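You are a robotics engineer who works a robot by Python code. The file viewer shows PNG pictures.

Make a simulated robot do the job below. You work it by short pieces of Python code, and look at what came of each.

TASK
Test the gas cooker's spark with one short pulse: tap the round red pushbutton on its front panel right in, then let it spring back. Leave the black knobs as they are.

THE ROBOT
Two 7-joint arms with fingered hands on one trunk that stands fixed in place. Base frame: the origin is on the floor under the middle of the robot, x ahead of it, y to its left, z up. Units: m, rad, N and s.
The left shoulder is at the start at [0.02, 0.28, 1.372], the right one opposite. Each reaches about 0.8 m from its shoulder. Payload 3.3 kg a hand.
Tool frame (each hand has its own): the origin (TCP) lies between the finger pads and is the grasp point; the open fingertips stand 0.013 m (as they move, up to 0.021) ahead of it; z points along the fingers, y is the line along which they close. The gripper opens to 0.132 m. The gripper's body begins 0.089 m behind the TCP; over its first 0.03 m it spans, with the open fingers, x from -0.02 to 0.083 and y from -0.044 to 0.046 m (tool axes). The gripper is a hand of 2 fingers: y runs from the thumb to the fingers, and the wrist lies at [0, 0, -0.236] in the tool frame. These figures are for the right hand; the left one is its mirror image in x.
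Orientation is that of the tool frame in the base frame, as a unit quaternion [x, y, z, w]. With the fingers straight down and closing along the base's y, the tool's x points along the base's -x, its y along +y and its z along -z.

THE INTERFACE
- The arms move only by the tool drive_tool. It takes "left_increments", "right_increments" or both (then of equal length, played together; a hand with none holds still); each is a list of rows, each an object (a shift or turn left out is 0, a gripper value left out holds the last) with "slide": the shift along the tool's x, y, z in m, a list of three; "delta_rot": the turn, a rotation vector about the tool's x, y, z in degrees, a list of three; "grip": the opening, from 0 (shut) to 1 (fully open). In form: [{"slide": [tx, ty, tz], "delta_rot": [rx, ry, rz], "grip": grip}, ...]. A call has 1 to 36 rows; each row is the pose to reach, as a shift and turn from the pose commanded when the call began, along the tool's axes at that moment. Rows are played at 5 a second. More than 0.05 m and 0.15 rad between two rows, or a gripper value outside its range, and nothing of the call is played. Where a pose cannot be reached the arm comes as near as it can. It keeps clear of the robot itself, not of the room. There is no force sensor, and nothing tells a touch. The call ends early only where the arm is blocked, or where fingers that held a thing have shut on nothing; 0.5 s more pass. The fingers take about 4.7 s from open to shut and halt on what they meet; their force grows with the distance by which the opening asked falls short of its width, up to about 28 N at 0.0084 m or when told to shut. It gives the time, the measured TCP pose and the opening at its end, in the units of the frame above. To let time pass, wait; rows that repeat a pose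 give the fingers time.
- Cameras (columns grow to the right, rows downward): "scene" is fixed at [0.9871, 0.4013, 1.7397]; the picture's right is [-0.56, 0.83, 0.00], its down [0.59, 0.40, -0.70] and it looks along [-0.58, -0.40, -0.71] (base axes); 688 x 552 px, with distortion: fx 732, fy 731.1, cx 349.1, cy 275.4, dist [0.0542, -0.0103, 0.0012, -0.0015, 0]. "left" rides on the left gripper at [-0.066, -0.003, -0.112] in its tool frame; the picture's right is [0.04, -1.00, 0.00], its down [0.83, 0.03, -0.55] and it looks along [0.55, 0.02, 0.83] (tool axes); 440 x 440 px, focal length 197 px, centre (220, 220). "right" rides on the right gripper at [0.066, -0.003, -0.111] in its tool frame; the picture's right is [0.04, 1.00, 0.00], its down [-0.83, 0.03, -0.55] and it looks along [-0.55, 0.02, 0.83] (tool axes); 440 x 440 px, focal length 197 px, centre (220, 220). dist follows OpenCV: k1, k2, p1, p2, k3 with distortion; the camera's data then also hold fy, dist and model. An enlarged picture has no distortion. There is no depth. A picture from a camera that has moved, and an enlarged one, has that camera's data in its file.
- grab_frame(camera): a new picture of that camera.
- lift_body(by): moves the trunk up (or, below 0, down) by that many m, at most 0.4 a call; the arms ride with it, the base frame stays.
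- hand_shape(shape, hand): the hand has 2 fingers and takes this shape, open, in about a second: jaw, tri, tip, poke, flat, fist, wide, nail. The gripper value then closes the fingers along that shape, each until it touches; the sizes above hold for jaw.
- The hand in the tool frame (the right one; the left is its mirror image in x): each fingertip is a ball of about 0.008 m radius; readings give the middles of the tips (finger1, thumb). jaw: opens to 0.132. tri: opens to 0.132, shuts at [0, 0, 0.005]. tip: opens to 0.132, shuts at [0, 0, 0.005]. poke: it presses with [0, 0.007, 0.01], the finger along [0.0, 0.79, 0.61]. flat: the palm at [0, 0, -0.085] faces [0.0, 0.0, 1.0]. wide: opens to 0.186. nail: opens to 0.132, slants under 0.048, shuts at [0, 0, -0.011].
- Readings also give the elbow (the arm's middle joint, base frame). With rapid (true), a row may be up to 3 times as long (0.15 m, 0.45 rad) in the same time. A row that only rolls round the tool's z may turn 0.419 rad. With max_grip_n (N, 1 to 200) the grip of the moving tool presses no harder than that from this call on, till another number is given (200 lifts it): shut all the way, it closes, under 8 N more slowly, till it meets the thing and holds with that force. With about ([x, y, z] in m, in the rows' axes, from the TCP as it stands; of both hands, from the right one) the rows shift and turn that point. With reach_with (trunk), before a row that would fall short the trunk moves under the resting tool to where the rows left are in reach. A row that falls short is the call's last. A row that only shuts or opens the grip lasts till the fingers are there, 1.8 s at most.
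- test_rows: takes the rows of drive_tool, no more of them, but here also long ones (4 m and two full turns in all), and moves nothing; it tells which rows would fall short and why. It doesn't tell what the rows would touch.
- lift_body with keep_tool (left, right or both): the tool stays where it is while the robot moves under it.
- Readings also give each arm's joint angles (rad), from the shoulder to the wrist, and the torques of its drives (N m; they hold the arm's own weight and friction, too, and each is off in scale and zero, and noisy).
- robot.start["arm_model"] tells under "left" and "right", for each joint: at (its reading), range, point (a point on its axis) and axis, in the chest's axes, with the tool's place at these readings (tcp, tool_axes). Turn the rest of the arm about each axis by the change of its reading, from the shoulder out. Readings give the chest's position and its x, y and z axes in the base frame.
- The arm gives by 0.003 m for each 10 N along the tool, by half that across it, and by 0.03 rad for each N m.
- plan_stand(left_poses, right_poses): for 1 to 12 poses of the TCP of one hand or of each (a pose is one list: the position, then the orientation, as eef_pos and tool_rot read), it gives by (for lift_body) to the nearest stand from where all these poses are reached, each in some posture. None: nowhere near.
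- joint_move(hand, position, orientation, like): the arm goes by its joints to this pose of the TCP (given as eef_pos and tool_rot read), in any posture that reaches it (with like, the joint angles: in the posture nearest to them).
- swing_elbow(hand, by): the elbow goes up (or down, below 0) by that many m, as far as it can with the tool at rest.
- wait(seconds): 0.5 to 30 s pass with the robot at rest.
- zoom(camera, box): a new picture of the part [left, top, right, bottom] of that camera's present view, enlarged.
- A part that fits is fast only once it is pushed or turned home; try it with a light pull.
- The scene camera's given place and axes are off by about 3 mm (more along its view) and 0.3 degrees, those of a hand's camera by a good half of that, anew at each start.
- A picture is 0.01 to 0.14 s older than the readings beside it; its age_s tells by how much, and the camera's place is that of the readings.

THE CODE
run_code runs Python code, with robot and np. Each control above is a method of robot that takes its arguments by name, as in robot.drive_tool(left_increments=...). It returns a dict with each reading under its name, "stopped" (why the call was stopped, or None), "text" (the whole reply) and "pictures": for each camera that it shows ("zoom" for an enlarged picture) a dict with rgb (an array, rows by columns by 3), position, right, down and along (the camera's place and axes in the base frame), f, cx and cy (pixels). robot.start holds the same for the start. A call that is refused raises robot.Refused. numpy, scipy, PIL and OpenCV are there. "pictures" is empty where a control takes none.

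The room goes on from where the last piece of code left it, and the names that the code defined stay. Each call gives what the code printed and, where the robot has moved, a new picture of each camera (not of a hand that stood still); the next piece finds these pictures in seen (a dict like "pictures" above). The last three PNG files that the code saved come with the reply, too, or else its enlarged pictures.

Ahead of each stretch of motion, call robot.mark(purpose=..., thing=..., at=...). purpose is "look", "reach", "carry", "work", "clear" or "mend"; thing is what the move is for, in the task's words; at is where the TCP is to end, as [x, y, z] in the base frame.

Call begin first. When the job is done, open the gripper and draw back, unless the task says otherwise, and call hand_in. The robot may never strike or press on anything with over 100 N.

Request:
begin()

```text
The code runs in /workdir/runs/start0.
clock: 0.0
left_eef_pos: [0.3511, 0.2796, 0.9293]
left_tool_rot: [0.0, 1.0, 0.001, 0.0]
left_width: 0.1323
left_shape: jaw
left_fingertips: [[-0.0002, 0.0737, 0.0049], [-0.0009, -0.0754, 0.0052]]
left_joint angles: [0.143, 0.019, -0.028, 1.829, 0.059, -1.967, 1.543]
left_joint torques: [6.49, 0.16, 1.06, 3.31, -0.1, 0.19, 0.07]
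left_elbow: [0.0891, 0.2853, 1.0849]
right_eef_pos: [0.3308, -0.4596, 0.9291]
right_tool_rot: [0.0, 1.0, 0.002, -0.001]
right_width: 0.1318
right_shape: jaw
right_fingertips: [[0.0003, 0.0738, 0.0057], [0.0004, -0.0734, 0.0044]]
right_joint angles: [0.93, 1.114, -1.215, 1.562, -1.332, -0.267, 0.367]
right_joint torques: [9.2, 5.59, 4.68, 0.72, -0.04, -0.02, 0.13]
right_elbow: [0.1488, -0.5318, 1.2901]
trunk travel left (down, up): [-0.653, 0.108]
chest position: [0.0046, -0.0016, 1.3705]
chest axes: [[1.0, 0.0, -0.0046], [0.0, 1.0, 0.0013], [0.0046, -0.0013, 1.0]]
at 0 s; pictures: scene, right, left
```

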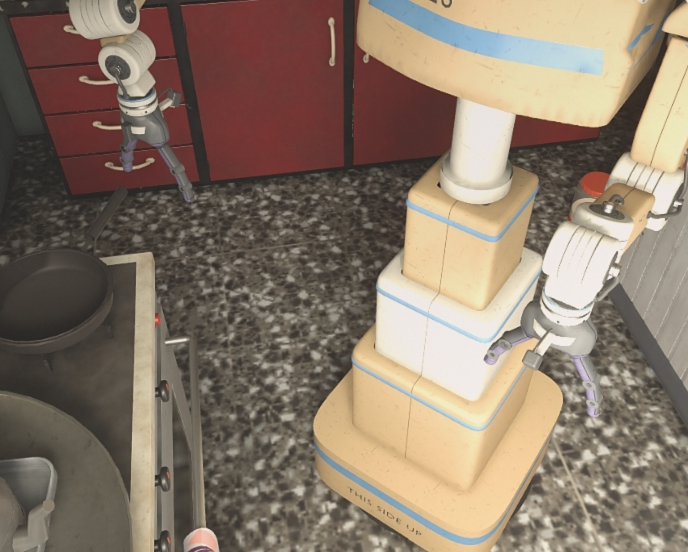

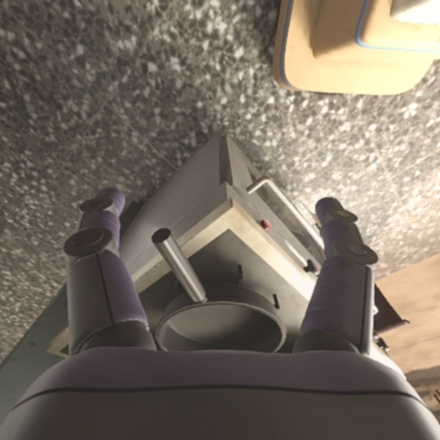

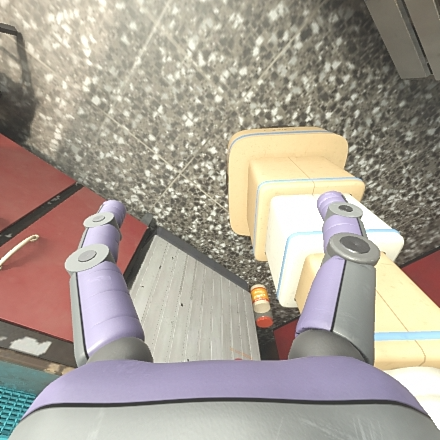

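```python
from PIL import Image
S=robot.start
print(S.keys())
for k,p in S['pictures'].items():
    print(k,{a:b for a,b in p.items() if a!='rgb'})
z1=robot.zoom(camera='scene',box=[110,270,230,390])['pictures']['zoom']
z2=robot.zoom(camera='right',box=[225,180,305,260])['pictures']['zoom']
z3=robot.zoom(camera='scene',box=[0,200,352,552])['pictures']['zoom']
for z in (z1,z2,z3): print({a:b for a,b in z.items() if a!='rgb'}, z['rgb'].shape)
print(S['arm_model'])
```

```text
dict_keys(['stopped', 'text', 'clock', 'left_eef_pos', 'left_tool_rot', 'left_width', 'left_shape', 'left_fingertips', 'left_joint angles', 'left_joint torques', 'left_elbow', 'right_eef_pos', 'right_tool_rot', 'right_width', 'right_shape', 'right_fingertips', 'right_joint angles', 'right_joint torques', 'right_elbow', 'trunk travel left (down, up)', 'chest position', 'chest axes', 'pictures', 'arm_model'])
scene {'position': array([0.9871, 0.4013, 1.7397]), 'right': array([-0.565 ,  0.8251,  0.    ]), 'down': array([ 0.5893,  0.4036, -0.6999]), 'along': array([-0.5774, -0.3954, -0.7143]), 'f': 732.0, 'cx': 349.1, 'cy': 275.4, 'fy': 731.1, 'dist': array([ 0.0542, -0.0103,  0.0012, -0.0015,  0.    ]), 'model': 'radial', 'age_s': 0.08}
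right {'position': array([ 0.2649, -0.4609,  1.0412]), 'right': array([-0.0403,  0.9992,  0.    ]), 'down': array([0.8342, 0.0336, 0.5504]), 'along': array([ 0.55  ,  0.0222, -0.8349]), 'f': 197.2, 'cx': 220.0, 'cy': 220.0, 'age_s': 0.078}
left {'position': array([0.4167, 0.2763, 1.0396]), 'right': array([-3.890e-02, -9.993e-01, -4.000e-04]), 'down': array([-0.8325,  0.0322,  0.5531]), 'along': array([-0.5527,  0.0218, -0.8331]), 'f': 197.2, 'cx': 220.0, 'cy': 220.0, 'age_s': 0.081}
{'position': array([0.9871, 0.4013, 1.7397]), 'right': array([-0.565 ,  0.8251,  0.    ]), 'down': array([ 0.5893,  0.4036, -0.6999]), 'along': array([-0.5774, -0.3954, -0.7143]), 'f': 3348.2, 'cx': 1158.3, 'cy': 25.0, 'age_s': 0.08} (548, 688, 3)
{'position': array([ 0.2649, -0.4609,  1.0412]), 'right': array([-0.0403,  0.9992,  0.    ]), 'down': array([0.8342, 0.0336, 0.5504]), 'along': array([ 0.55  ,  0.0222, -0.8349]), 'f': 1084.4, 'cx': -27.5, 'cy': 220.0, 'age_s': 0.078} (440, 440, 3)
{'position': array([0.9871, 0.4013, 1.7397]), 'right': array([-0.565 ,  0.8251,  0.    ]), 'down': array([ 0.5893,  0.4036, -0.6999]), 'along': array([-0.5774, -0.3954, -0.7143]), 'f': 1145.9, 'cx': 544.6, 'cy': 118.1, 'age_s': 0.08} (548, 688, 3)
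{'left': {'at': [0.14277, 0.01868, -0.02862, 1.82841, 0.05917, -1.96768, 1.54217], 'range': [[-1.15192, 2.96706], [-0.40143, 2.56563], [-2.56563, 2.56563], [0.03491, 2.51327], [-1.46608, 1.46608], [-2.00713, 2.00713], [-3.00197, 3.00197]], 'point': [[0.0162, 0.216, 0.0007], [0.0162, 0.2821, 0.0006], [0.0289, 0.2836, -0.0859], [0.0865, 0.2863, -0.2834], [0.2796, 0.2803, -0.2319], [0.3447, 0.2822, -0.2041], [0.3451, 0.2821, -0.2591]], 'axis': [[0.0, -1.0, 0.0013], [0.9894, 0.0002, 0.1451], [-0.1451, -0.0174, 0.9893], [-0.0257, -0.9994, -0.0213], [-0.3923, -0.0095, 0.9198], [0.0287, -0.9996, 0.0019], [-0.0064, 0.0017, 1.0]], 'slides': [False, False, False, False, False, False, False], 'tcp': [0.3462, 0.2818, -0.4404], 'tool_axes': [[-1.0, 0.0, -0.0064], [0.0, 1.0, -0.0017], [0.0064, -0.0017, -1.0]]}, 'right': {'at': [0.93009, 1.11335, -1.21527, 1.56259, -1.33151, -0.26669, 0.36687], 'range': [[-1.15192, 2.96706], [-0.40143, 2.56563], [-2.56563, 2.56563], [0.03491, 2.51327], [-1.46608, 1.46608], [-2.00713, 2.00713], [-3.00197, 3.00197]], 'point': [[0.0162, -0.2123, 0.0012], [0.0162, -0.2784, 0.0013], [0.0472, -0.3568, -0.0216], [0.1445, -0.528, -0.0812], [0.3298, -0.4731, -0.1329], [0.3235, -0.4558, -0.2013], [0.3238, -0.4559, -0.2563]], 'axis': [[0.0, -1.0, 0.0013], [-0.5956, -0.0011, -0.8033], [0.3548, -0.8975, -0.2618], [0.3074, -0.1525, 0.9393], [0.3475, -0.9009, -0.26], [0.9335, 0.3586, 0.0051], [0.006, -0.0016, -1.0]], 'slides': [False, False, False, False, False, False, False], 'tcp': [0.3249, -0.4561, -0.4376], 'tool_axes': [[-1.0, 0.0001, -0.006], [0.0001, 1.0, -0.0016], [0.006, -0.0016, -1.0]]}}
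at 0 s; pictures: 002_zoom.png, 003_zoom.png, 004_zoom.png
```

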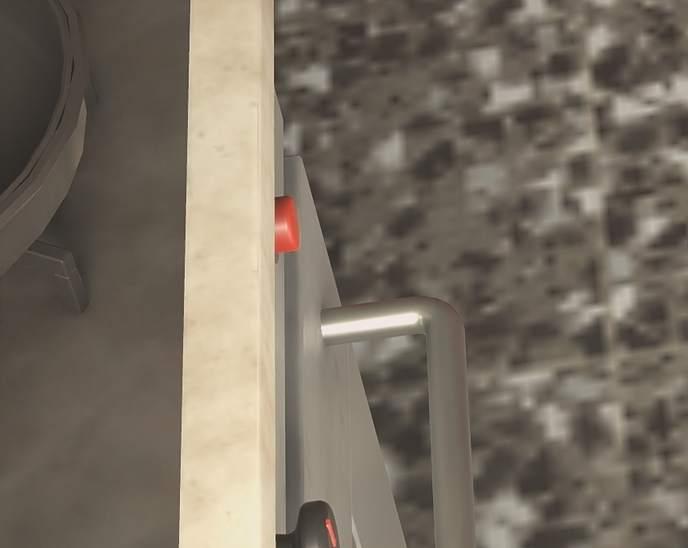

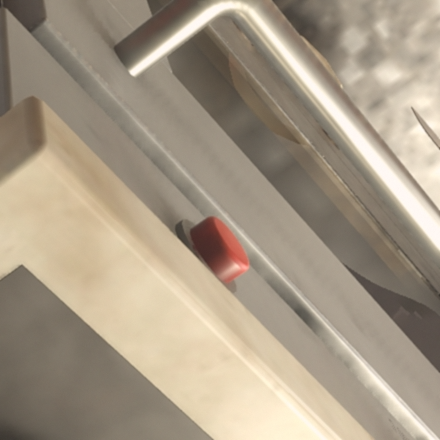

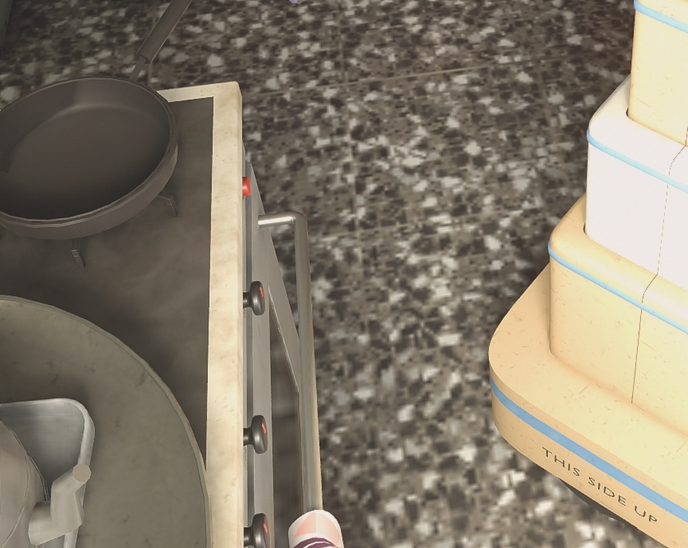

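```python
def ray(p,u,v):
    d=p['along']+p['right']*(u-p['cx'])/p['f']+p['down']*(v-p['cy'])/p.get('fy',p['f'])
    return np.array(p['position']),d/np.linalg.norm(d)
def tri(*rs):
    A=np.zeros((3,3));b=np.zeros(3)
    for o,d in rs:
        M=np.eye(3)-np.outer(d,d);A+=M;b+=M@o
    x=np.linalg.solve(A,b)
    return x,[round(float(np.linalg.norm(np.cross(x-o,d))),4) for o,d in rs]
def proj(p,x):
    q=np.array(x)-p['position'];z=q@p['along']
    return np.array([p['cx']+p['f']*(q@p['right'])/z,p['cy']+p.get('fy',p['f'])*(q@p['down'])/z])
def onz(r,z):
    o,d=r;return o+d*(z-o[2])/d[2]
print('button',tri(ray(z1,292,224),ray(z2,232,243)))
print('handle root',tri(ray(z1,323,327),ray(z2,122,60)))
z4=robot.zoom(camera='scene',box=[70,175,190,295])['pictures']['zoom']
z5=robot.zoom(camera='right',box=[130,120,330,320])['pictures']['zoom']
z6=robot.zoom(camera='right',box=[270,200,440,370])['pictures']['zoom']
```

```text
button (array([ 0.46575005, -0.36726644,  0.74568132]), [0.0007, 0.0007])
handle root (array([ 0.44727091, -0.39396198,  0.64494569]), [0.0002, 0.0002])
at 0 s; pictures: 005_zoom.png, 006_zoom.png, 007_zoom.png
```

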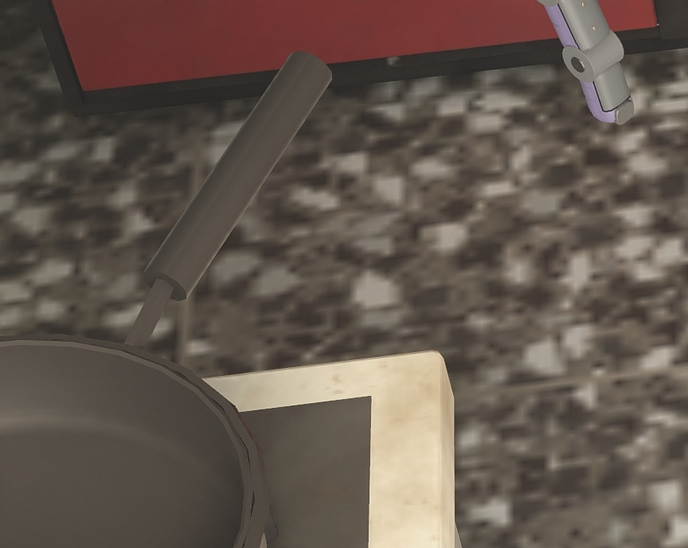

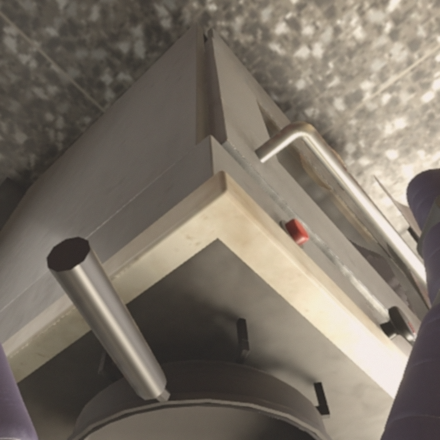

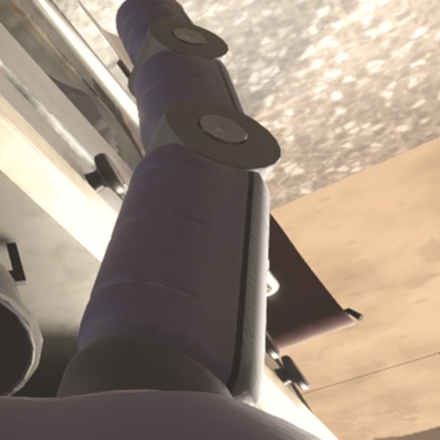

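```python
c,e=tri(ray(z4,371,396),ray(z2,22,264));print('inner corner',c,e)
print('outer corner',tri(ray(z4,439,353),ray(z2,44,146)))
print('pan handle end',tri(ray(z4,313,67),ray(z5,69,254)))
print('pan handle root',tri(ray(z4,165,285),ray(z5,155,389)))
print('knob1',tri(ray(z3,259,298),ray(z5,400,324)))
print('rail corner',tri(ray(z1,443,319),ray(z5,303,130)))
h=c[2]
a=onz(ray(z3,213,98),h);b=onz(ray(z3,205,450),h);print(a,b,np.degrees(np.arctan2(*(b-a)[1::-1])))
a=onz(ray(z5,218,238),h);b=onz(ray(z5,385,408),h);print(a,b,np.degrees(np.arctan2(*(b-a)[1::-1])))
a=onz(ray(z5,218,238),h);b=onz(ray(z5,20,387),h);print(a,b,np.degrees(np.arctan2(*(b-a)[1::-1])))
a=onz(ray(z1,190,0),h);b=onz(ray(z1,179,547),h);print(a,b,np.degrees(np.arctan2(*(b-a)[1::-1])))
a=onz(ray(z2,22,264),h);b=onz(ray(z2,211,439),h);print(a,b,np.degrees(np.arctan2(*(b-a)[1::-1])))
for uv in [(259,298),(260,433),(262,533)]: print(onz(ray(z3,*uv),0.7457))
for uv in [(301,225),(314,500)]: print(onz(ray(z3,*uv),0.645))
```

```text
inner corner [ 0.42685921 -0.4424324   0.81616642] [0.001, 0.001]
outer corner (array([ 0.39308243, -0.43936484,  0.81460382]), [0.0011, 0.0011])
pan handle end (array([ 0.36812047, -0.50649053,  0.91228602]), [0.0013, 0.0013])
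pan handle root (array([ 0.47559362, -0.4771943 ,  0.89361024]), [0.0014, 0.0014])
knob1 (array([ 0.57252939, -0.25008675,  0.74380584]), [0.002, 0.002])
rail corner (array([ 0.41706302, -0.35401629,  0.64731273]), [0.0003, 0.0003])
[ 0.42900242 -0.44227994  0.81616642] [ 0.74613002 -0.12544325  0.81616642] 44.97370842026035
[ 0.42638979 -0.44159583  0.81616642] [ 0.60229977 -0.28449691  0.81616642] 41.766903972790224
[ 0.42638979 -0.44159583  0.81616642] [ 0.58553145 -0.59630179  0.81616642] -44.19027479209433
[ 0.44215223 -0.42840319  0.81616642] [ 0.62788852 -0.24227342  0.81616642] 45.06062711312401
[ 0.42608227 -0.4417428   0.81616642] [ 0.48553809 -0.38355713  0.81616642] 44.38141319784269
[ 0.57214211 -0.2471695   0.7457    ]
[ 0.68545695 -0.13527309  0.7457    ]
[ 0.75630631 -0.06374947  0.7457    ]
[ 0.42217196 -0.34734831  0.645     ]
[ 0.67829168 -0.09192838  0.645     ]
at 0 s; pictures: none, as the robot has not moved
```

```python
B=np.array([0.4658,-0.3673,0.7457])
n=np.array([-1,1,0])/np.sqrt(2); t=np.array([1,1,0])/np.sqrt(2)
robot.mark(purpose='reach',thing='round red pushbutton',at=(B+0.06*n).tolist())
r=robot.hand_shape(shape='poke',hand='right')
print(r['text'])
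z7=robot.zoom(camera='scene',box=[80,70,230,220])['pictures']['zoom']
```

```text
clock: 1.6
left_eef_pos: [0.3516, 0.2795, 0.9293]
left_tool_rot: [0.0, 1.0, 0.001, 0.0]
left_width: 0.1323
left_shape: jaw
left_fingertips: [[-0.0002, 0.0737, 0.0049], [-0.0009, -0.0754, 0.0052]]
left_joint angles: [0.145, 0.019, -0.03, 1.826, 0.059, -1.969, 1.545]
left_joint torques: [6.31, -0.08, 1.09, 3.27, -0.1, 0.21, 0.07]
left_elbow: [0.0908, 0.2852, 1.0879]
right_eef_pos: [0.3306, -0.4597, 0.9295]
right_tool_rot: [0.0, 1.0, 0.002, -0.001]
right_width: 0.0002
right_shape: poke
right_fingertips: [[-0.0004, 0.0123, -0.0299], [0.0, -0.0012, 0.0034]]
right_joint angles: [0.93, 1.114, -1.215, 1.562, -1.333, -0.265, 0.367]
right_joint torques: [9.32, 5.57, 4.73, 0.63, 0.0, -0.03, 0.09]
right_elbow: [0.1488, -0.5318, 1.2901]
trunk travel left (down, up): [-0.653, 0.108]
chest position: [0.0046, -0.0016, 1.3705]
chest axes: [[1.0, 0.0, -0.0046], [0.0, 1.0, 0.0013], [0.0046, -0.0013, 1.0]]
at 2 s; pictures: scene, right, 009_zoom.png
```

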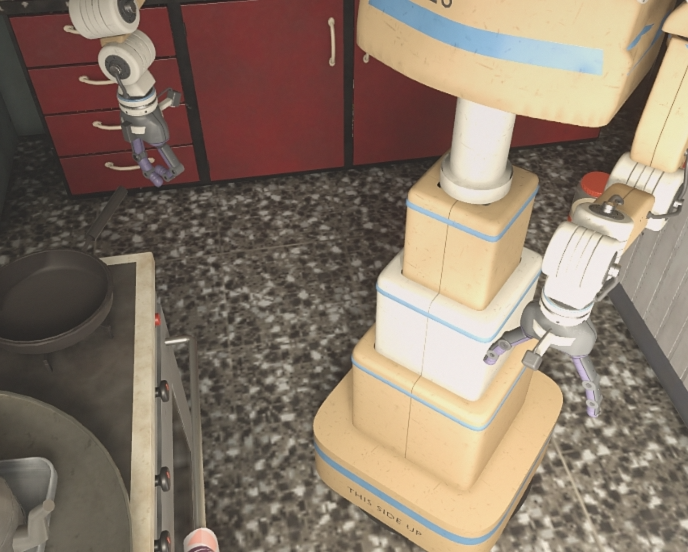

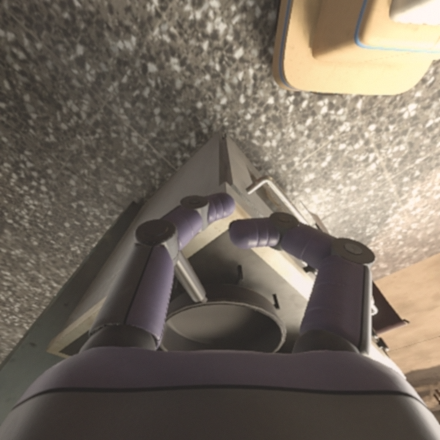

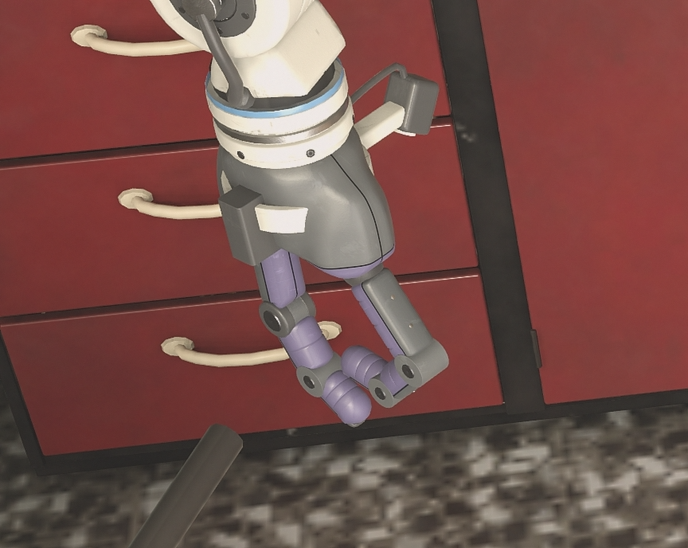

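```python
from scipy.spatial.transform import Rotation as Rot, Slerp
P0=np.array(r['right_eef_pos']);R0=Rot.from_quat(r['right_tool_rot'])
pr=seen['right']
def totool(uv,x):
    o,d=ray(pr,*uv);o=R0.inv().apply(o-P0);d=R0.inv().apply(d)
    return (o+d*(x-o[0])/d[0]).round(4)
for nm,uv,x in [('thumb tip',(222,205),0),('thumb dip',(195,202),.011),('thumb pip',(155,231),.012),('f tip',(243,233),0),('f dip',(284,219),.011),('f pip',(353,249),.012)]:
    print(nm,totool(uv,x))
print('cam in z7',proj(z7,pr['position']),proj(z7,P0+R0.apply([-0.066,0,-0.111])),proj(z7,P0+R0.apply([0,-0.0012,0.0034])))
d=-n
def orient(tilt,yaw,roll=0):
    # tool z: tilted down by tilt, yawed about vertical; x below
    h=Rot.from_euler('z',yaw,degrees=True).apply(d)
    z=h*np.cos(np.radians(tilt))+np.array([0,0,-1])*np.sin(np.radians(tilt))
    y=np.cross([0,0,1],h);x=np.cross(y,z)
    return Rot.from_matrix(np.c_[x,y,z])*Rot.from_euler('z',roll,degrees=True)
TIP=np.array([0,-0.0012,0.0034])
for tilt in (10,20,30,40):
  for yaw in (-10,0,15):
    for roll in (0,-45,-90):
        R=orient(tilt,yaw,roll)
        ps=[list(B+n*s-R.apply(TIP))+list(R.as_quat()) for s in (0.07,-0.005)]
        try: a=robot.plan_stand(right_poses=ps)
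        except Exception as ex: a={'text':str(ex)}
        print(tilt,yaw,roll,R.inv().apply(d).round(2),a['text'].replace('\n',' | ')[:150])
```

```text
thumb tip [0.     0.0028 0.0068]
thumb dip [ 0.011  -0.0136 -0.0106]
thumb pip [ 0.012  -0.0282 -0.0409]
f tip [ 0.      0.0143 -0.0243]
f dip [ 0.011   0.0345 -0.0255]
f pip [ 0.012   0.0575 -0.0488]
cam in z7 [401.70919533 141.2816736 ] [192.52619333 281.81764915] [347.55216866 408.85524615]
10 -10 0 [-0.17  0.17  0.97] by: None
10 -10 -45 [-0.24  0.    0.97] by: None
10 -10 -90 [-0.17 -0.17  0.97] by: None
10 0 0 [-0.17  0.    0.98] by: None
10 0 -45 [-0.12 -0.12  0.98] by: None
10 0 -90 [ 0.   -0.17  0.98] by: None
10 15 0 [-0.17 -0.26  0.95] by: -0.2
10 15 -45 [ 0.06 -0.3   0.95] by: -0.2
10 15 -90 [ 0.26 -0.17  0.95] by: -0.2
20 -10 0 [-0.34  0.17  0.93] by: -0.2
20 -10 -45 [-0.36 -0.12  0.93] by: -0.2
20 -10 -90 [-0.17 -0.34  0.93] by: -0.2
20 0 0 [-0.34 -0.    0.94] by: -0.2
20 0 -45 [-0.24 -0.24  0.94] by: -0.2
20 0 -90 [-0.   -0.34  0.94] by: -0.2
20 15 0 [-0.33 -0.26  0.91] by: -0.2
20 15 -45 [-0.05 -0.42  0.91] by: -0.2
20 15 -90 [ 0.26 -0.33  0.91] by: -0.2
30 -10 0 [-0.49  0.17  0.85] by: -0.2
30 -10 -45 [-0.47 -0.23  0.85] by: -0.2
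30 -10 -90 [-0.17 -0.49  0.85] by: -0.2
30 0 0 [-0.5   0.    0.87] by: -0.2
30 0 -45 [-0.35 -0.35  0.87] by: -0.2
30 0 -90 [ 0.   -0.5   0.87] by: -0.2
30 15 0 [-0.48 -0.26  0.84] by: -0.2
30 15 -45 [-0.16 -0.52  0.84] by: -0.2
30 15 -90 [ 0.26 -0.48  0.84] by: -0.2
40 -10 0 [-0.63  0.17  0.75] by: -0.2
40 -10 -45 [-0.57 -0.32  0.75] by: -0.2
40 -10 -90 [-0.17 -0.63  0.75] by: -0.2
40 0 0 [-0.64  0.    0.77] by: -0.2
40 0 -45 [-0.45 -0.45  0.77] by: -0.2
40 0 -90 [-0.   -0.64  0.77] by: -0.2
40 15 0 [-0.62 -0.26  0.74] by: -0.2
40 15 -45 [-0.26 -0.62  0.74] by: -0.2
40 15 -90 [ 0.26 -0.62  0.74] by: -0.2
at 2 s; pictures: scene
```

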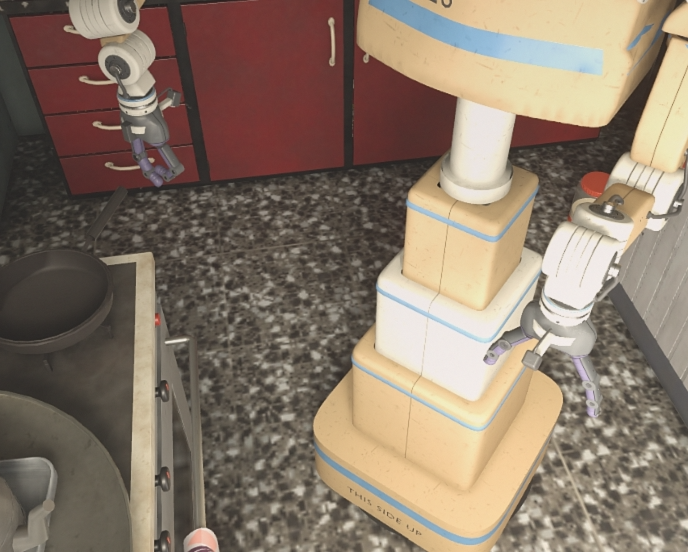

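```python
from scipy.optimize import least_squares
M=S['arm_model']['right'];q0=np.array(M['at']);rng=np.array(M['range'])
CP=np.array(S['chest position']);CA=np.array(S['chest axes']).T
def fk(q,dz=0):
    Rm=np.eye(3);p=np.zeros(3);pts=[]
    for i in range(7):
        a=np.array(M['axis'][i]);a/=np.linalg.norm(a);c=np.array(M['point'][i])
        pts.append(CP+[0,0,dz]+CA@(Rm@c+p))
        Ri=Rot.from_rotvec(a*(q[i]-q0[i])).as_matrix()
        p=Rm@(c-Ri@c)+p;Rm=Rm@Ri
    return CP+[0,0,dz]+CA@(Rm@np.array(M['tcp'])+p),Rot.from_matrix(CA@Rm@np.array(M['tool_axes']).T),pts
print(fk(q0)[0],fk(q0)[1].as_quat())
def ik(P,R,dz,qs,w=0.003):
    def f(q):
        p,Rr,_=fk(q,dz)
        return np.r_[p-P,0.3*(Rr*R.inv()).as_rotvec(),w*(q-qs)]
    s=least_squares(f,np.clip(qs,rng[:,0]+.06,rng[:,1]-.06),bounds=(rng[:,0]+.05,rng[:,1]-.05))
    return s.x,np.linalg.norm(s.fun[:6])
for dz in (-0.12,-0.16,-0.2):
  for tilt,yaw in ((25,0),(30,0),(35,0),(30,10),(25,15)):
    R=orient(tilt,yaw,0);q=q0
    for s in (0.06,-0.005):
        q,e=ik(B+n*s-R.apply(TIP),R,dz,q)
        pts=fk(q,dz)[2]
        print(dz,tilt,yaw,s,q.round(2),round(e,4),'elb',pts[3].round(2),'wr',pts[5].round(2))
```

```text
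[ 0.32748704 -0.45713112  0.93081253] [ 5.01091323e-05  9.99999743e-01 -1.50109846e-04  6.99946338e-04]
-0.12 25 0 0.06 [ 0.78  0.29 -1.85  1.2  -0.54 -1.65  1.33] 0.0001 elb [ 0.22 -0.34  1.04] wr [ 0.27 -0.17  0.85]
-0.12 25 0 -0.005 [ 0.88  0.32 -1.96  1.07 -0.49 -1.44  1.31] 0.0 elb [ 0.23 -0.35  1.06] wr [ 0.32 -0.22  0.85]
-0.12 30 0 0.06 [ 0.78  0.36 -1.77  1.29 -0.57 -1.61  1.28] 0.0001 elb [ 0.22 -0.36  1.05] wr [ 0.28 -0.18  0.87]
-0.12 30 0 -0.005 [ 0.89  0.39 -1.88  1.16 -0.51 -1.4   1.26] 0.0 elb [ 0.23 -0.36  1.07] wr [ 0.32 -0.22  0.87]
-0.12 35 0 0.06 [ 0.77  0.42 -1.67  1.37 -0.59 -1.56  1.22] 0.0001 elb [ 0.21 -0.37  1.05] wr [ 0.29 -0.19  0.88]
-0.12 35 0 -0.005 [ 0.89  0.45 -1.78  1.23 -0.53 -1.35  1.18] 0.0 elb [ 0.23 -0.38  1.07] wr [ 0.33 -0.23  0.88]
-0.12 30 10 0.06 [ 0.91  0.4  -2.04  1.42 -0.53 -1.54  1.36] 0.0001 elb [ 0.23 -0.37  1.07] wr [ 0.25 -0.2   0.87]
-0.12 30 10 -0.005 [ 1.02  0.42 -2.19  1.29 -0.44 -1.32  1.35] 0.0 elb [ 0.25 -0.38  1.09] wr [ 0.3  -0.25  0.87]
-0.12 25 15 0.06 [ 0.95  0.33 -2.26  1.38 -0.51 -1.57  1.48] 0.0001 elb [ 0.24 -0.35  1.07] wr [ 0.24 -0.22  0.85]
-0.12 25 15 -0.005 [ 1.05  0.33 -2.42  1.26 -0.42 -1.35  1.5 ] 0.0 elb [ 0.25 -0.36  1.09] wr [ 0.28 -0.26  0.85]
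-0.16 25 0 0.06 [ 0.77  0.39 -1.69  1.41 -0.66 -1.78  1.3 ] 0.0001 elb [ 0.21 -0.37  1.01] wr [ 0.27 -0.17  0.85]
-0.16 25 0 -0.005 [ 0.91  0.43 -1.82  1.29 -0.62 -1.56  1.31] 0.0 elb [ 0.23 -0.38  1.04] wr [ 0.32 -0.22  0.85]
-0.16 30 0 0.06 [ 0.75  0.45 -1.58  1.48 -0.68 -1.74  1.23] 0.0001 elb [ 0.21 -0.38  1.01] wr [ 0.28 -0.18  0.87]
-0.16 30 0 -0.005 [ 0.9   0.49 -1.72  1.36 -0.64 -1.52  1.24] 0.0 elb [ 0.23 -0.39  1.04] wr [ 0.32 -0.22  0.87]
-0.16 35 0 0.06 [ 0.71  0.49 -1.46  1.54 -0.7  -1.69  1.15] 0.0001 elb [ 0.2  -0.39  1.01] wr [ 0.29 -0.19  0.88]
-0.16 35 0 -0.005 [ 0.87  0.54 -1.59  1.41 -0.64 -1.47  1.14] 0.0 elb [ 0.22 -0.41  1.04] wr [ 0.33 -0.23  0.88]
-0.16 30 10 0.06 [ 0.89  0.5  -1.85  1.59 -0.71 -1.65  1.36] 0.0001 elb [ 0.22 -0.4   1.04] wr [ 0.25 -0.2   0.87]
-0.16 30 10 -0.005 [ 1.07  0.51 -2.07  1.48 -0.6  -1.41  1.38] 0.0 elb [ 0.25 -0.4   1.07] wr [ 0.3  -0.25  0.87]
-0.16 25 15 0.06 [ 0.97  0.44 -2.09  1.57 -0.71 -1.67  1.51] 0.0001 elb [ 0.24 -0.38  1.04] wr [ 0.24 -0.22  0.85]
-0.16 25 15 -0.005 [ 1.14  0.42 -2.33  1.46 -0.6  -1.43  1.57] 0.0 elb [ 0.26 -0.38  1.08] wr [ 0.28 -0.26  0.85]
-0.2 25 0 0.06 [ 0.73  0.47 -1.51  1.59 -0.72 -1.9   1.2 ] 0.0001 elb [ 0.2  -0.39  0.97] wr [ 0.27 -0.17  0.85]
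-0.2 25 0 -0.005 [ 0.89  0.52 -1.63  1.47 -0.72 -1.68  1.24] 0.0 elb [ 0.23 -0.4   1.  ] wr [ 0.32 -0.22  0.85]
-0.2 30 0 0.06 [ 0.69  0.51 -1.39  1.66 -0.72 -1.85  1.11] 0.0001 elb [ 0.19 -0.4   0.97] wr [ 0.28 -0.18  0.87]
-0.2 30 0 -0.005 [ 0.85  0.57 -1.51  1.53 -0.72 -1.63  1.14] 0.0 elb [ 0.22 -0.41  1.  ] wr [ 0.32 -0.22  0.87]
-0.2 35 0 0.06 [ 0.63  0.54 -1.25  1.71 -0.72 -1.8   1.  ] 0.0001 elb [ 0.18 -0.41  0.96] wr [ 0.29 -0.19  0.88]
-0.2 35 0 -0.005 [ 0.78  0.61 -1.35  1.58 -0.71 -1.58  1.01] 0.0 elb [ 0.2  -0.43  1.  ] wr [ 0.33 -0.23  0.88]
-0.2 30 10 0.06 [ 0.81  0.59 -1.6   1.76 -0.82 -1.75  1.25] 0.0001 elb [ 0.21 -0.42  0.99] wr [ 0.25 -0.2   0.87]
-0.2 30 10 -0.005 [ 1.05  0.62 -1.87  1.64 -0.74 -1.5   1.33] 0.0001 elb [ 0.24 -0.43  1.04] wr [ 0.3  -0.25  0.87]
-0.2 25 15 0.06 [ 0.92  0.55 -1.85  1.73 -0.88 -1.77  1.46] 0.0001 elb [ 0.22 -0.41  1.01] wr [ 0.24 -0.22  0.85]
-0.2 25 15 -0.005 [ 1.18  0.53 -2.18  1.62 -0.78 -1.51  1.58] 0.0001 elb [ 0.26 -0.41  1.06] wr [ 0.28 -0.26  0.85]
at 2 s; pictures: none, as the robot has not moved
```

```python
RP=orient(30,0,0)
def rows_to(Pa,Ra,Pb,Rb,N):
    rv=(Ra.inv()*Rb).as_rotvec(degrees=True);dp=Ra.inv().apply(Pb-Pa);out=[]
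    for i in range(1,N+1):
        u=i/N;s=u*u*(3-2*u)
        out.append({'slide':(dp*s).tolist(),'delta_rot':(rv*s).tolist()})
    return out
PRE=B+n*0.05-RP.apply(TIP)
P1=PRE+[0,0,0.12]
rows=rows_to(P0,R0,P1,RP,15)
print(P1,np.degrees((R0.inv()*RP).magnitude()))
print(robot.test_rows(right_increments=rows)['text'])
q=q0
for w in rows[::2]:
    P=P0+R0.apply(w['slide']);R=R0*Rot.from_rotvec(w['delta_rot'],degrees=True)
    q,e=ik(P,R,0,q);pts=fk(q)[2]
    print(P.round(3),q.round(2),round(e,4),pts[3].round(2),pts[5].round(2))
```

```text
[ 0.42921112 -0.32901407  0.8674    ] 73.88167170713659
every row is in reach
right fingertips at the last pose, as now bent (base frame): [[0.417, -0.3, 0.884], [0.428, -0.33, 0.867]]
[ 0.332 -0.458  0.929] [ 0.93  1.11 -1.22  1.55 -1.32 -0.27  0.36] 0.0 [ 0.15 -0.53  1.29] [ 0.33 -0.46  1.17]
[ 0.341 -0.446  0.923] [ 0.88  1.12 -1.21  1.66 -1.24 -0.39  0.49] 0.0 [ 0.14 -0.53  1.28] [ 0.32 -0.44  1.16]
[ 0.356 -0.426  0.913] [ 0.81  1.09 -1.23  1.78 -1.12 -0.63  0.68] 0.0 [ 0.14 -0.53  1.27] [ 0.3  -0.4   1.14]
[ 0.375 -0.401  0.902] [ 0.73  0.98 -1.27  1.83 -0.98 -0.97  0.83] 0.0 [ 0.15 -0.51  1.24] [ 0.28 -0.34  1.11]
[ 0.395 -0.375  0.889] [ 0.75  0.83 -1.47  1.77 -0.71 -1.28  0.9 ] 0.0001 [ 0.17 -0.48  1.21] [ 0.27 -0.29  1.07]
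[ 0.412 -0.352  0.878] [ 0.81  0.62 -1.7   1.59 -0.54 -1.47  1.05] 0.0 [ 0.2  -0.43  1.19] [ 0.27 -0.23  1.03]
[ 0.424 -0.335  0.87 ] [ 0.81  0.45 -1.78  1.39 -0.45 -1.56  1.13] 0.0 [ 0.21 -0.38  1.18] [ 0.28 -0.2   1.  ]
[ 0.429 -0.329  0.867] [ 0.8   0.38 -1.81  1.3  -0.41 -1.59  1.15] 0.0 [ 0.22 -0.36  1.17] [ 0.28 -0.18  0.99]
at 2 s; pictures: scene
```

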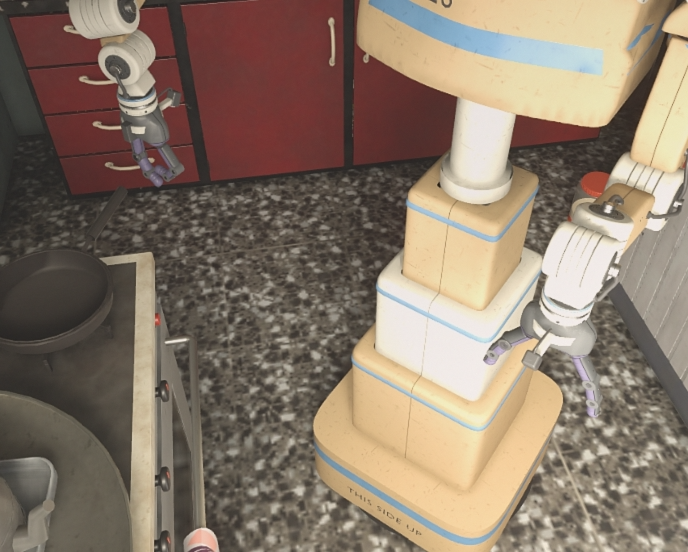

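```python
robot.mark(purpose='reach',thing='round red pushbutton',at=P1.tolist())
r=robot.drive_tool(right_increments=rows)
print(r['text'])
pa=r['pictures']['right'];uv=proj(pa,B);print(uv)
za=robot.zoom(camera='right',box=[int(uv[0]-40),int(uv[1]-40),int(uv[0]+40),int(uv[1]+40)])['pictures']['zoom']
print(proj(za,B))
```

```text
clock: 5.5
left_eef_pos: [0.3496, 0.2807, 0.9271]
left_tool_rot: [0.0, 1.0, 0.001, 0.0]
left_width: 0.1323
left_shape: jaw
left_fingertips: [[-0.0002, 0.0737, 0.0049], [-0.0009, -0.0754, 0.0052]]
left_joint angles: [0.143, 0.019, -0.031, 1.829, 0.059, -1.969, 1.545]
left_joint torques: [6.47, -0.08, 0.96, 3.32, -0.06, 0.2, 0.08]
left_elbow: [0.0874, 0.2831, 1.0881]
right_eef_pos: [0.4259, -0.3267, 0.8691]
right_tool_rot: [0.329, 0.801, -0.19, 0.463]
right_width: 0.0002
right_shape: poke
right_fingertips: [[-0.0001, 0.011, -0.0334], [0.0002, -0.0001, 0.0052]]
right_joint angles: [0.794, 0.396, -1.833, 1.335, -0.288, -1.611, 1.061]
right_joint torques: [10.37, 0.93, 3.16, 1.46, 0.33, -0.63, 0.09]
right_elbow: [0.2123, -0.3671, 1.1703]
right joints allow a turn about the tool's z of: [4.189, -5.585]
trunk travel left (down, up): [-0.653, 0.108]
chest position: [0.0035, -0.0002, 1.3722]
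chest axes: [[1.0, 0.0, -0.0047], [0.0, 1.0, 0.0001], [0.0047, -0.0001, 1.0]]
Traceback (most recent call last):
  File "code8", line 5, in <module>
    pa=r['pictures']['right'];uv=proj(pa,B);print(uv)
       ~~~~~~~~~~~~~^^^^^^^^^
KeyError: 'right'
at 6 s; pictures: scene, right
```

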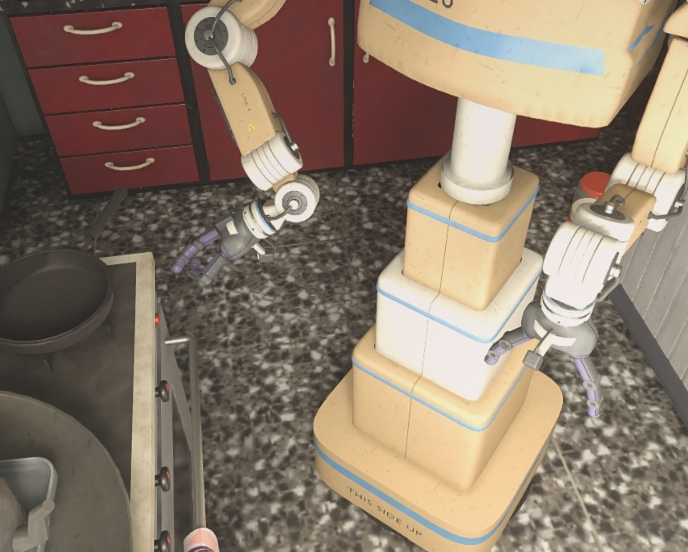

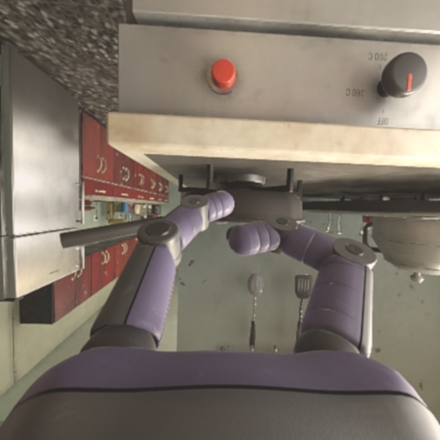

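```python
r1=r
pa=seen['right'];uv=proj(pa,B);print(uv,pa['position'])
za=robot.zoom(camera='right',box=[184,36,264,116])['pictures']['zoom']
print(proj(za,B),za['position'])
zb=robot.zoom(camera='scene',box=[130,225,250,345])['pictures']['zoom']
tipw=np.array(r['right_eef_pos'])+Rot.from_quat(r['right_tool_rot']).apply(r['right_fingertips'][1])
print(tipw,proj(zb,tipw),proj(zb,B),RP.as_quat())
```

```text
[220.55141904  70.99509356] [ 0.334  -0.2368  0.8682]
[201.03224545 192.62413519] [ 0.334  -0.2368  0.8682]
[ 0.4289646  -0.32986693  0.86633075] [287.6566908  195.72125323] [203.43695809 429.28739789] [ 0.33141357  0.80010315 -0.19134172  0.46193977]
at 6 s; pictures: 052_zoom.png, 053_zoom.png
```

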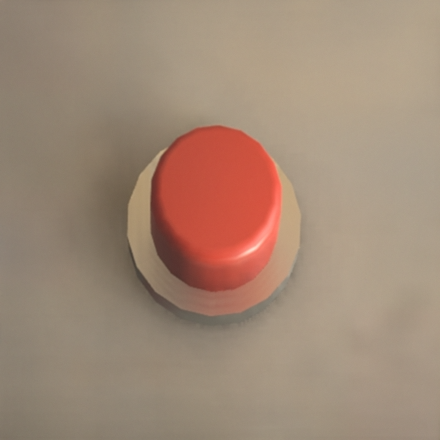

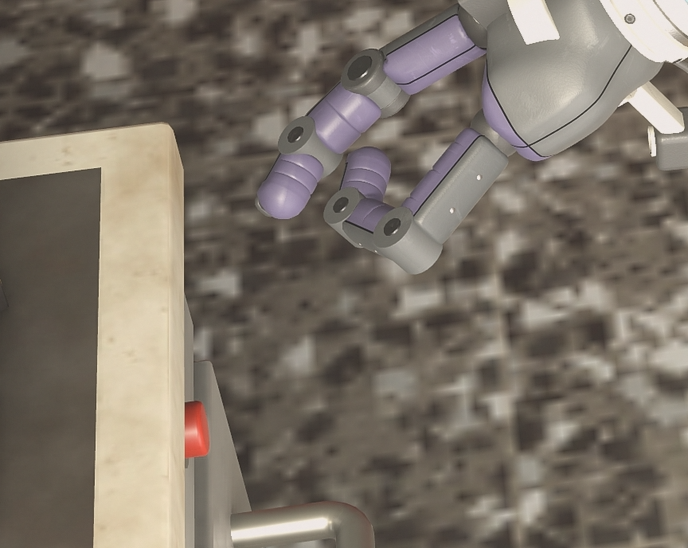

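```python
print(tri(ray(z1,292,224),ray(z2,232,243),ray(za,217,191)))
robot.mark(purpose='reach',thing='round red pushbutton',at=PRE.tolist())
r=robot.lift_body(by=-0.12);r2=r
print(r['text'])
pb=robot.grab_frame(camera='right')['pictures']['right'];uv=proj(pb,B);print(uv)
zc=robot.zoom(camera='right',box=[int(uv[0]-37),int(uv[1]-37),int(uv[0]+37),int(uv[1]+37)])['pictures']['zoom']
zd=robot.zoom(camera='scene',box=[125,265,235,375])['pictures']['zoom']
tipw=np.array(r['right_eef_pos'])+Rot.from_quat(r['right_tool_rot']).apply(r['right_fingertips'][1])
print(tipw,proj(zc,tipw),proj(zc,B),proj(zd,tipw),proj(zd,B))
```

```text
(array([ 0.46655452, -0.36642075,  0.74558673]), [0.0012, 0.0011, 0.0015])
clock: 7.5
left_eef_pos: [0.3499, 0.2802, 0.8082]
left_tool_rot: [0.0, 1.0, 0.001, 0.0]
left_width: 0.1323
left_shape: jaw
left_fingertips: [[-0.0002, 0.0737, 0.0049], [-0.0009, -0.0754, 0.0052]]
left_joint angles: [0.161, 0.099, -0.155, 1.836, 0.3, -1.983, 1.436]
left_joint torques: [5.8, -0.15, 1.9, 3.14, -0.1, 0.3, 0.03]
left_elbow: [0.0943, 0.3053, 0.9706]
right_eef_pos: [0.427, -0.3274, 0.7499]
right_tool_rot: [0.33, 0.8, -0.192, 0.463]
right_width: 0.0002
right_shape: poke
right_fingertips: [[-0.0001, 0.011, -0.0334], [0.0002, -0.0001, 0.0052]]
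right_joint angles: [0.801, 0.412, -1.874, 1.36, -0.093, -1.621, 0.909]
right_joint torques: [9.65, 0.36, 2.77, 1.32, 0.54, -0.48, 0.13]
right_elbow: [0.2152, -0.375, 1.0483]
trunk travel left (down, up): [-0.533, 0.228]
chest position: [0.0063, 0.0008, 1.251]
chest axes: [[0.9999, 0.0, -0.0161], [0.0, 1.0, 0.0001], [0.0161, -0.0001, 0.9999]]
[217.70665956 203.65865305]
[ 0.43005151 -0.33058685  0.74713916] [234.70509933 229.45926185] [224.16555611 223.9468805 ] [383.15012049 248.52617724] [239.8951822 269.4307746]
at 8 s; pictures: scene, right, left, 056_zoom.png, 057_zoom.png
```

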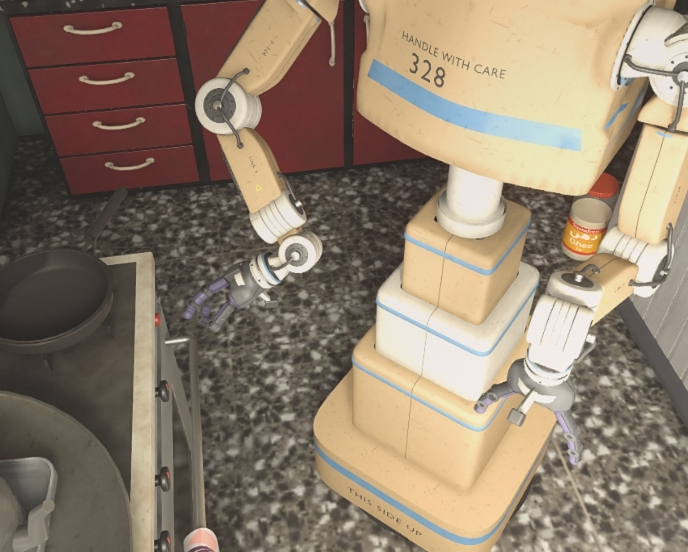

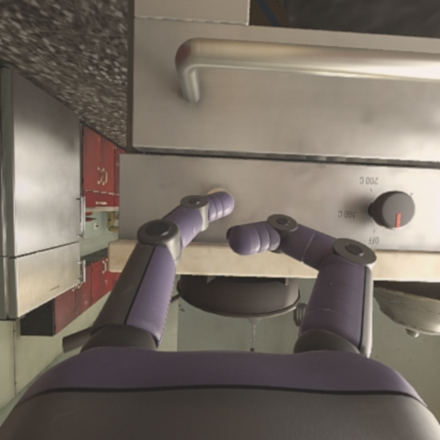

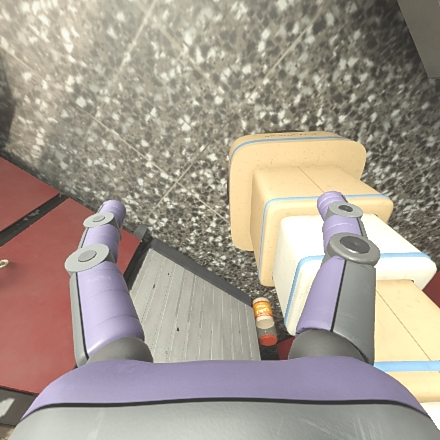

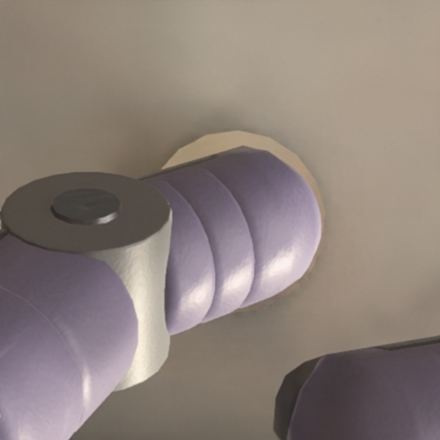

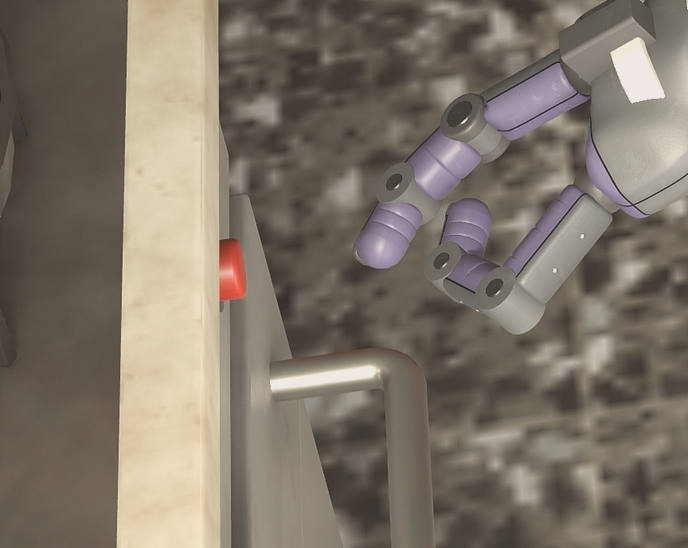

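```python
import cv2
up=np.array([0,0,1.])
def redmask(p):
    im=p['rgb'].astype(float);return ((im[...,0]>1.75*im[...,1])&(im[...,0]>70))
def circ(c,rad,N=60):
    a=np.linspace(0,2*np.pi,N,endpoint=False);return c+rad*(np.outer(np.cos(a),t)+np.outer(np.sin(a),up))
def onn(rr,nv):
    o,dd=rr;return o+dd*(nv-o@n)/(dd@n)
bez_a=[(127,232),(128,203),(141,174),(162,152),(136,265),(156,293),(186,312),(216,317),(246,311),(274,290),(293,264),(301,235),(299,205),(287,177)]
bez_c=[(161,167),(180,147),(205,134),(235,130),(265,135),(293,151),(314,176),(325,203)]
def f(x):
    c=x[0]*t+x[1]*n+x[2]*up;res=[]
    for p,L in ((za,bez_a),(zc,bez_c)):
        res+=[np.linalg.norm(onn(ray(p,*uv),x[1])-c)-x[3] for uv in L]
    return np.array(res)*1000
s=least_squares(f,[0.07,-0.598,0.7457,0.015],x_scale=0.001);print(s.x,np.abs(s.fun).max())
for nv in (-0.594,-0.596,-0.598,-0.600):
    for p,L in ((za,bez_a),(zc,bez_c)):
        X=np.array([onn(ray(p,*uv),nv) for uv in L]);Y=np.c_[X@t,X[:,2]]
        ss=least_squares(lambda x:(np.linalg.norm(Y-x[:2],axis=1)-x[2])*1000,[0.07,0.7457,0.015],x_scale=.001);print(nv,ss.x.round(4))
Image.fromarray(za['rgb'][100:340,100:340]).resize((960,960),Image.BICUBIC).save('a.png')
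Image.fromarray(z2['rgb'][190:310,160:280]).resize((960,960),Image.BICUBIC).save('b.png')
Image.fromarray(zd['rgb'][190:330,190:430]).resize((960,560),Image.BICUBIC).save('c.png')
```

```text
[ 0.07193853 -0.59843737  0.74491751  0.01501755] 0.39471626813526034
-0.594 [0.072  0.7477 0.0147]
-0.594 [0.0714 0.7454 0.015 ]
-0.596 [0.0721 0.7464 0.0148]
-0.596 [0.0714 0.7453 0.0151]
-0.598 [0.0721 0.7452 0.015 ]
-0.598 [0.0715 0.7453 0.0153]
-0.6 [0.0721 0.7439 0.0152]
-0.6 [0.0715 0.7453 0.0154]
at 8 s; pictures: a.png, b.png, c.png
```

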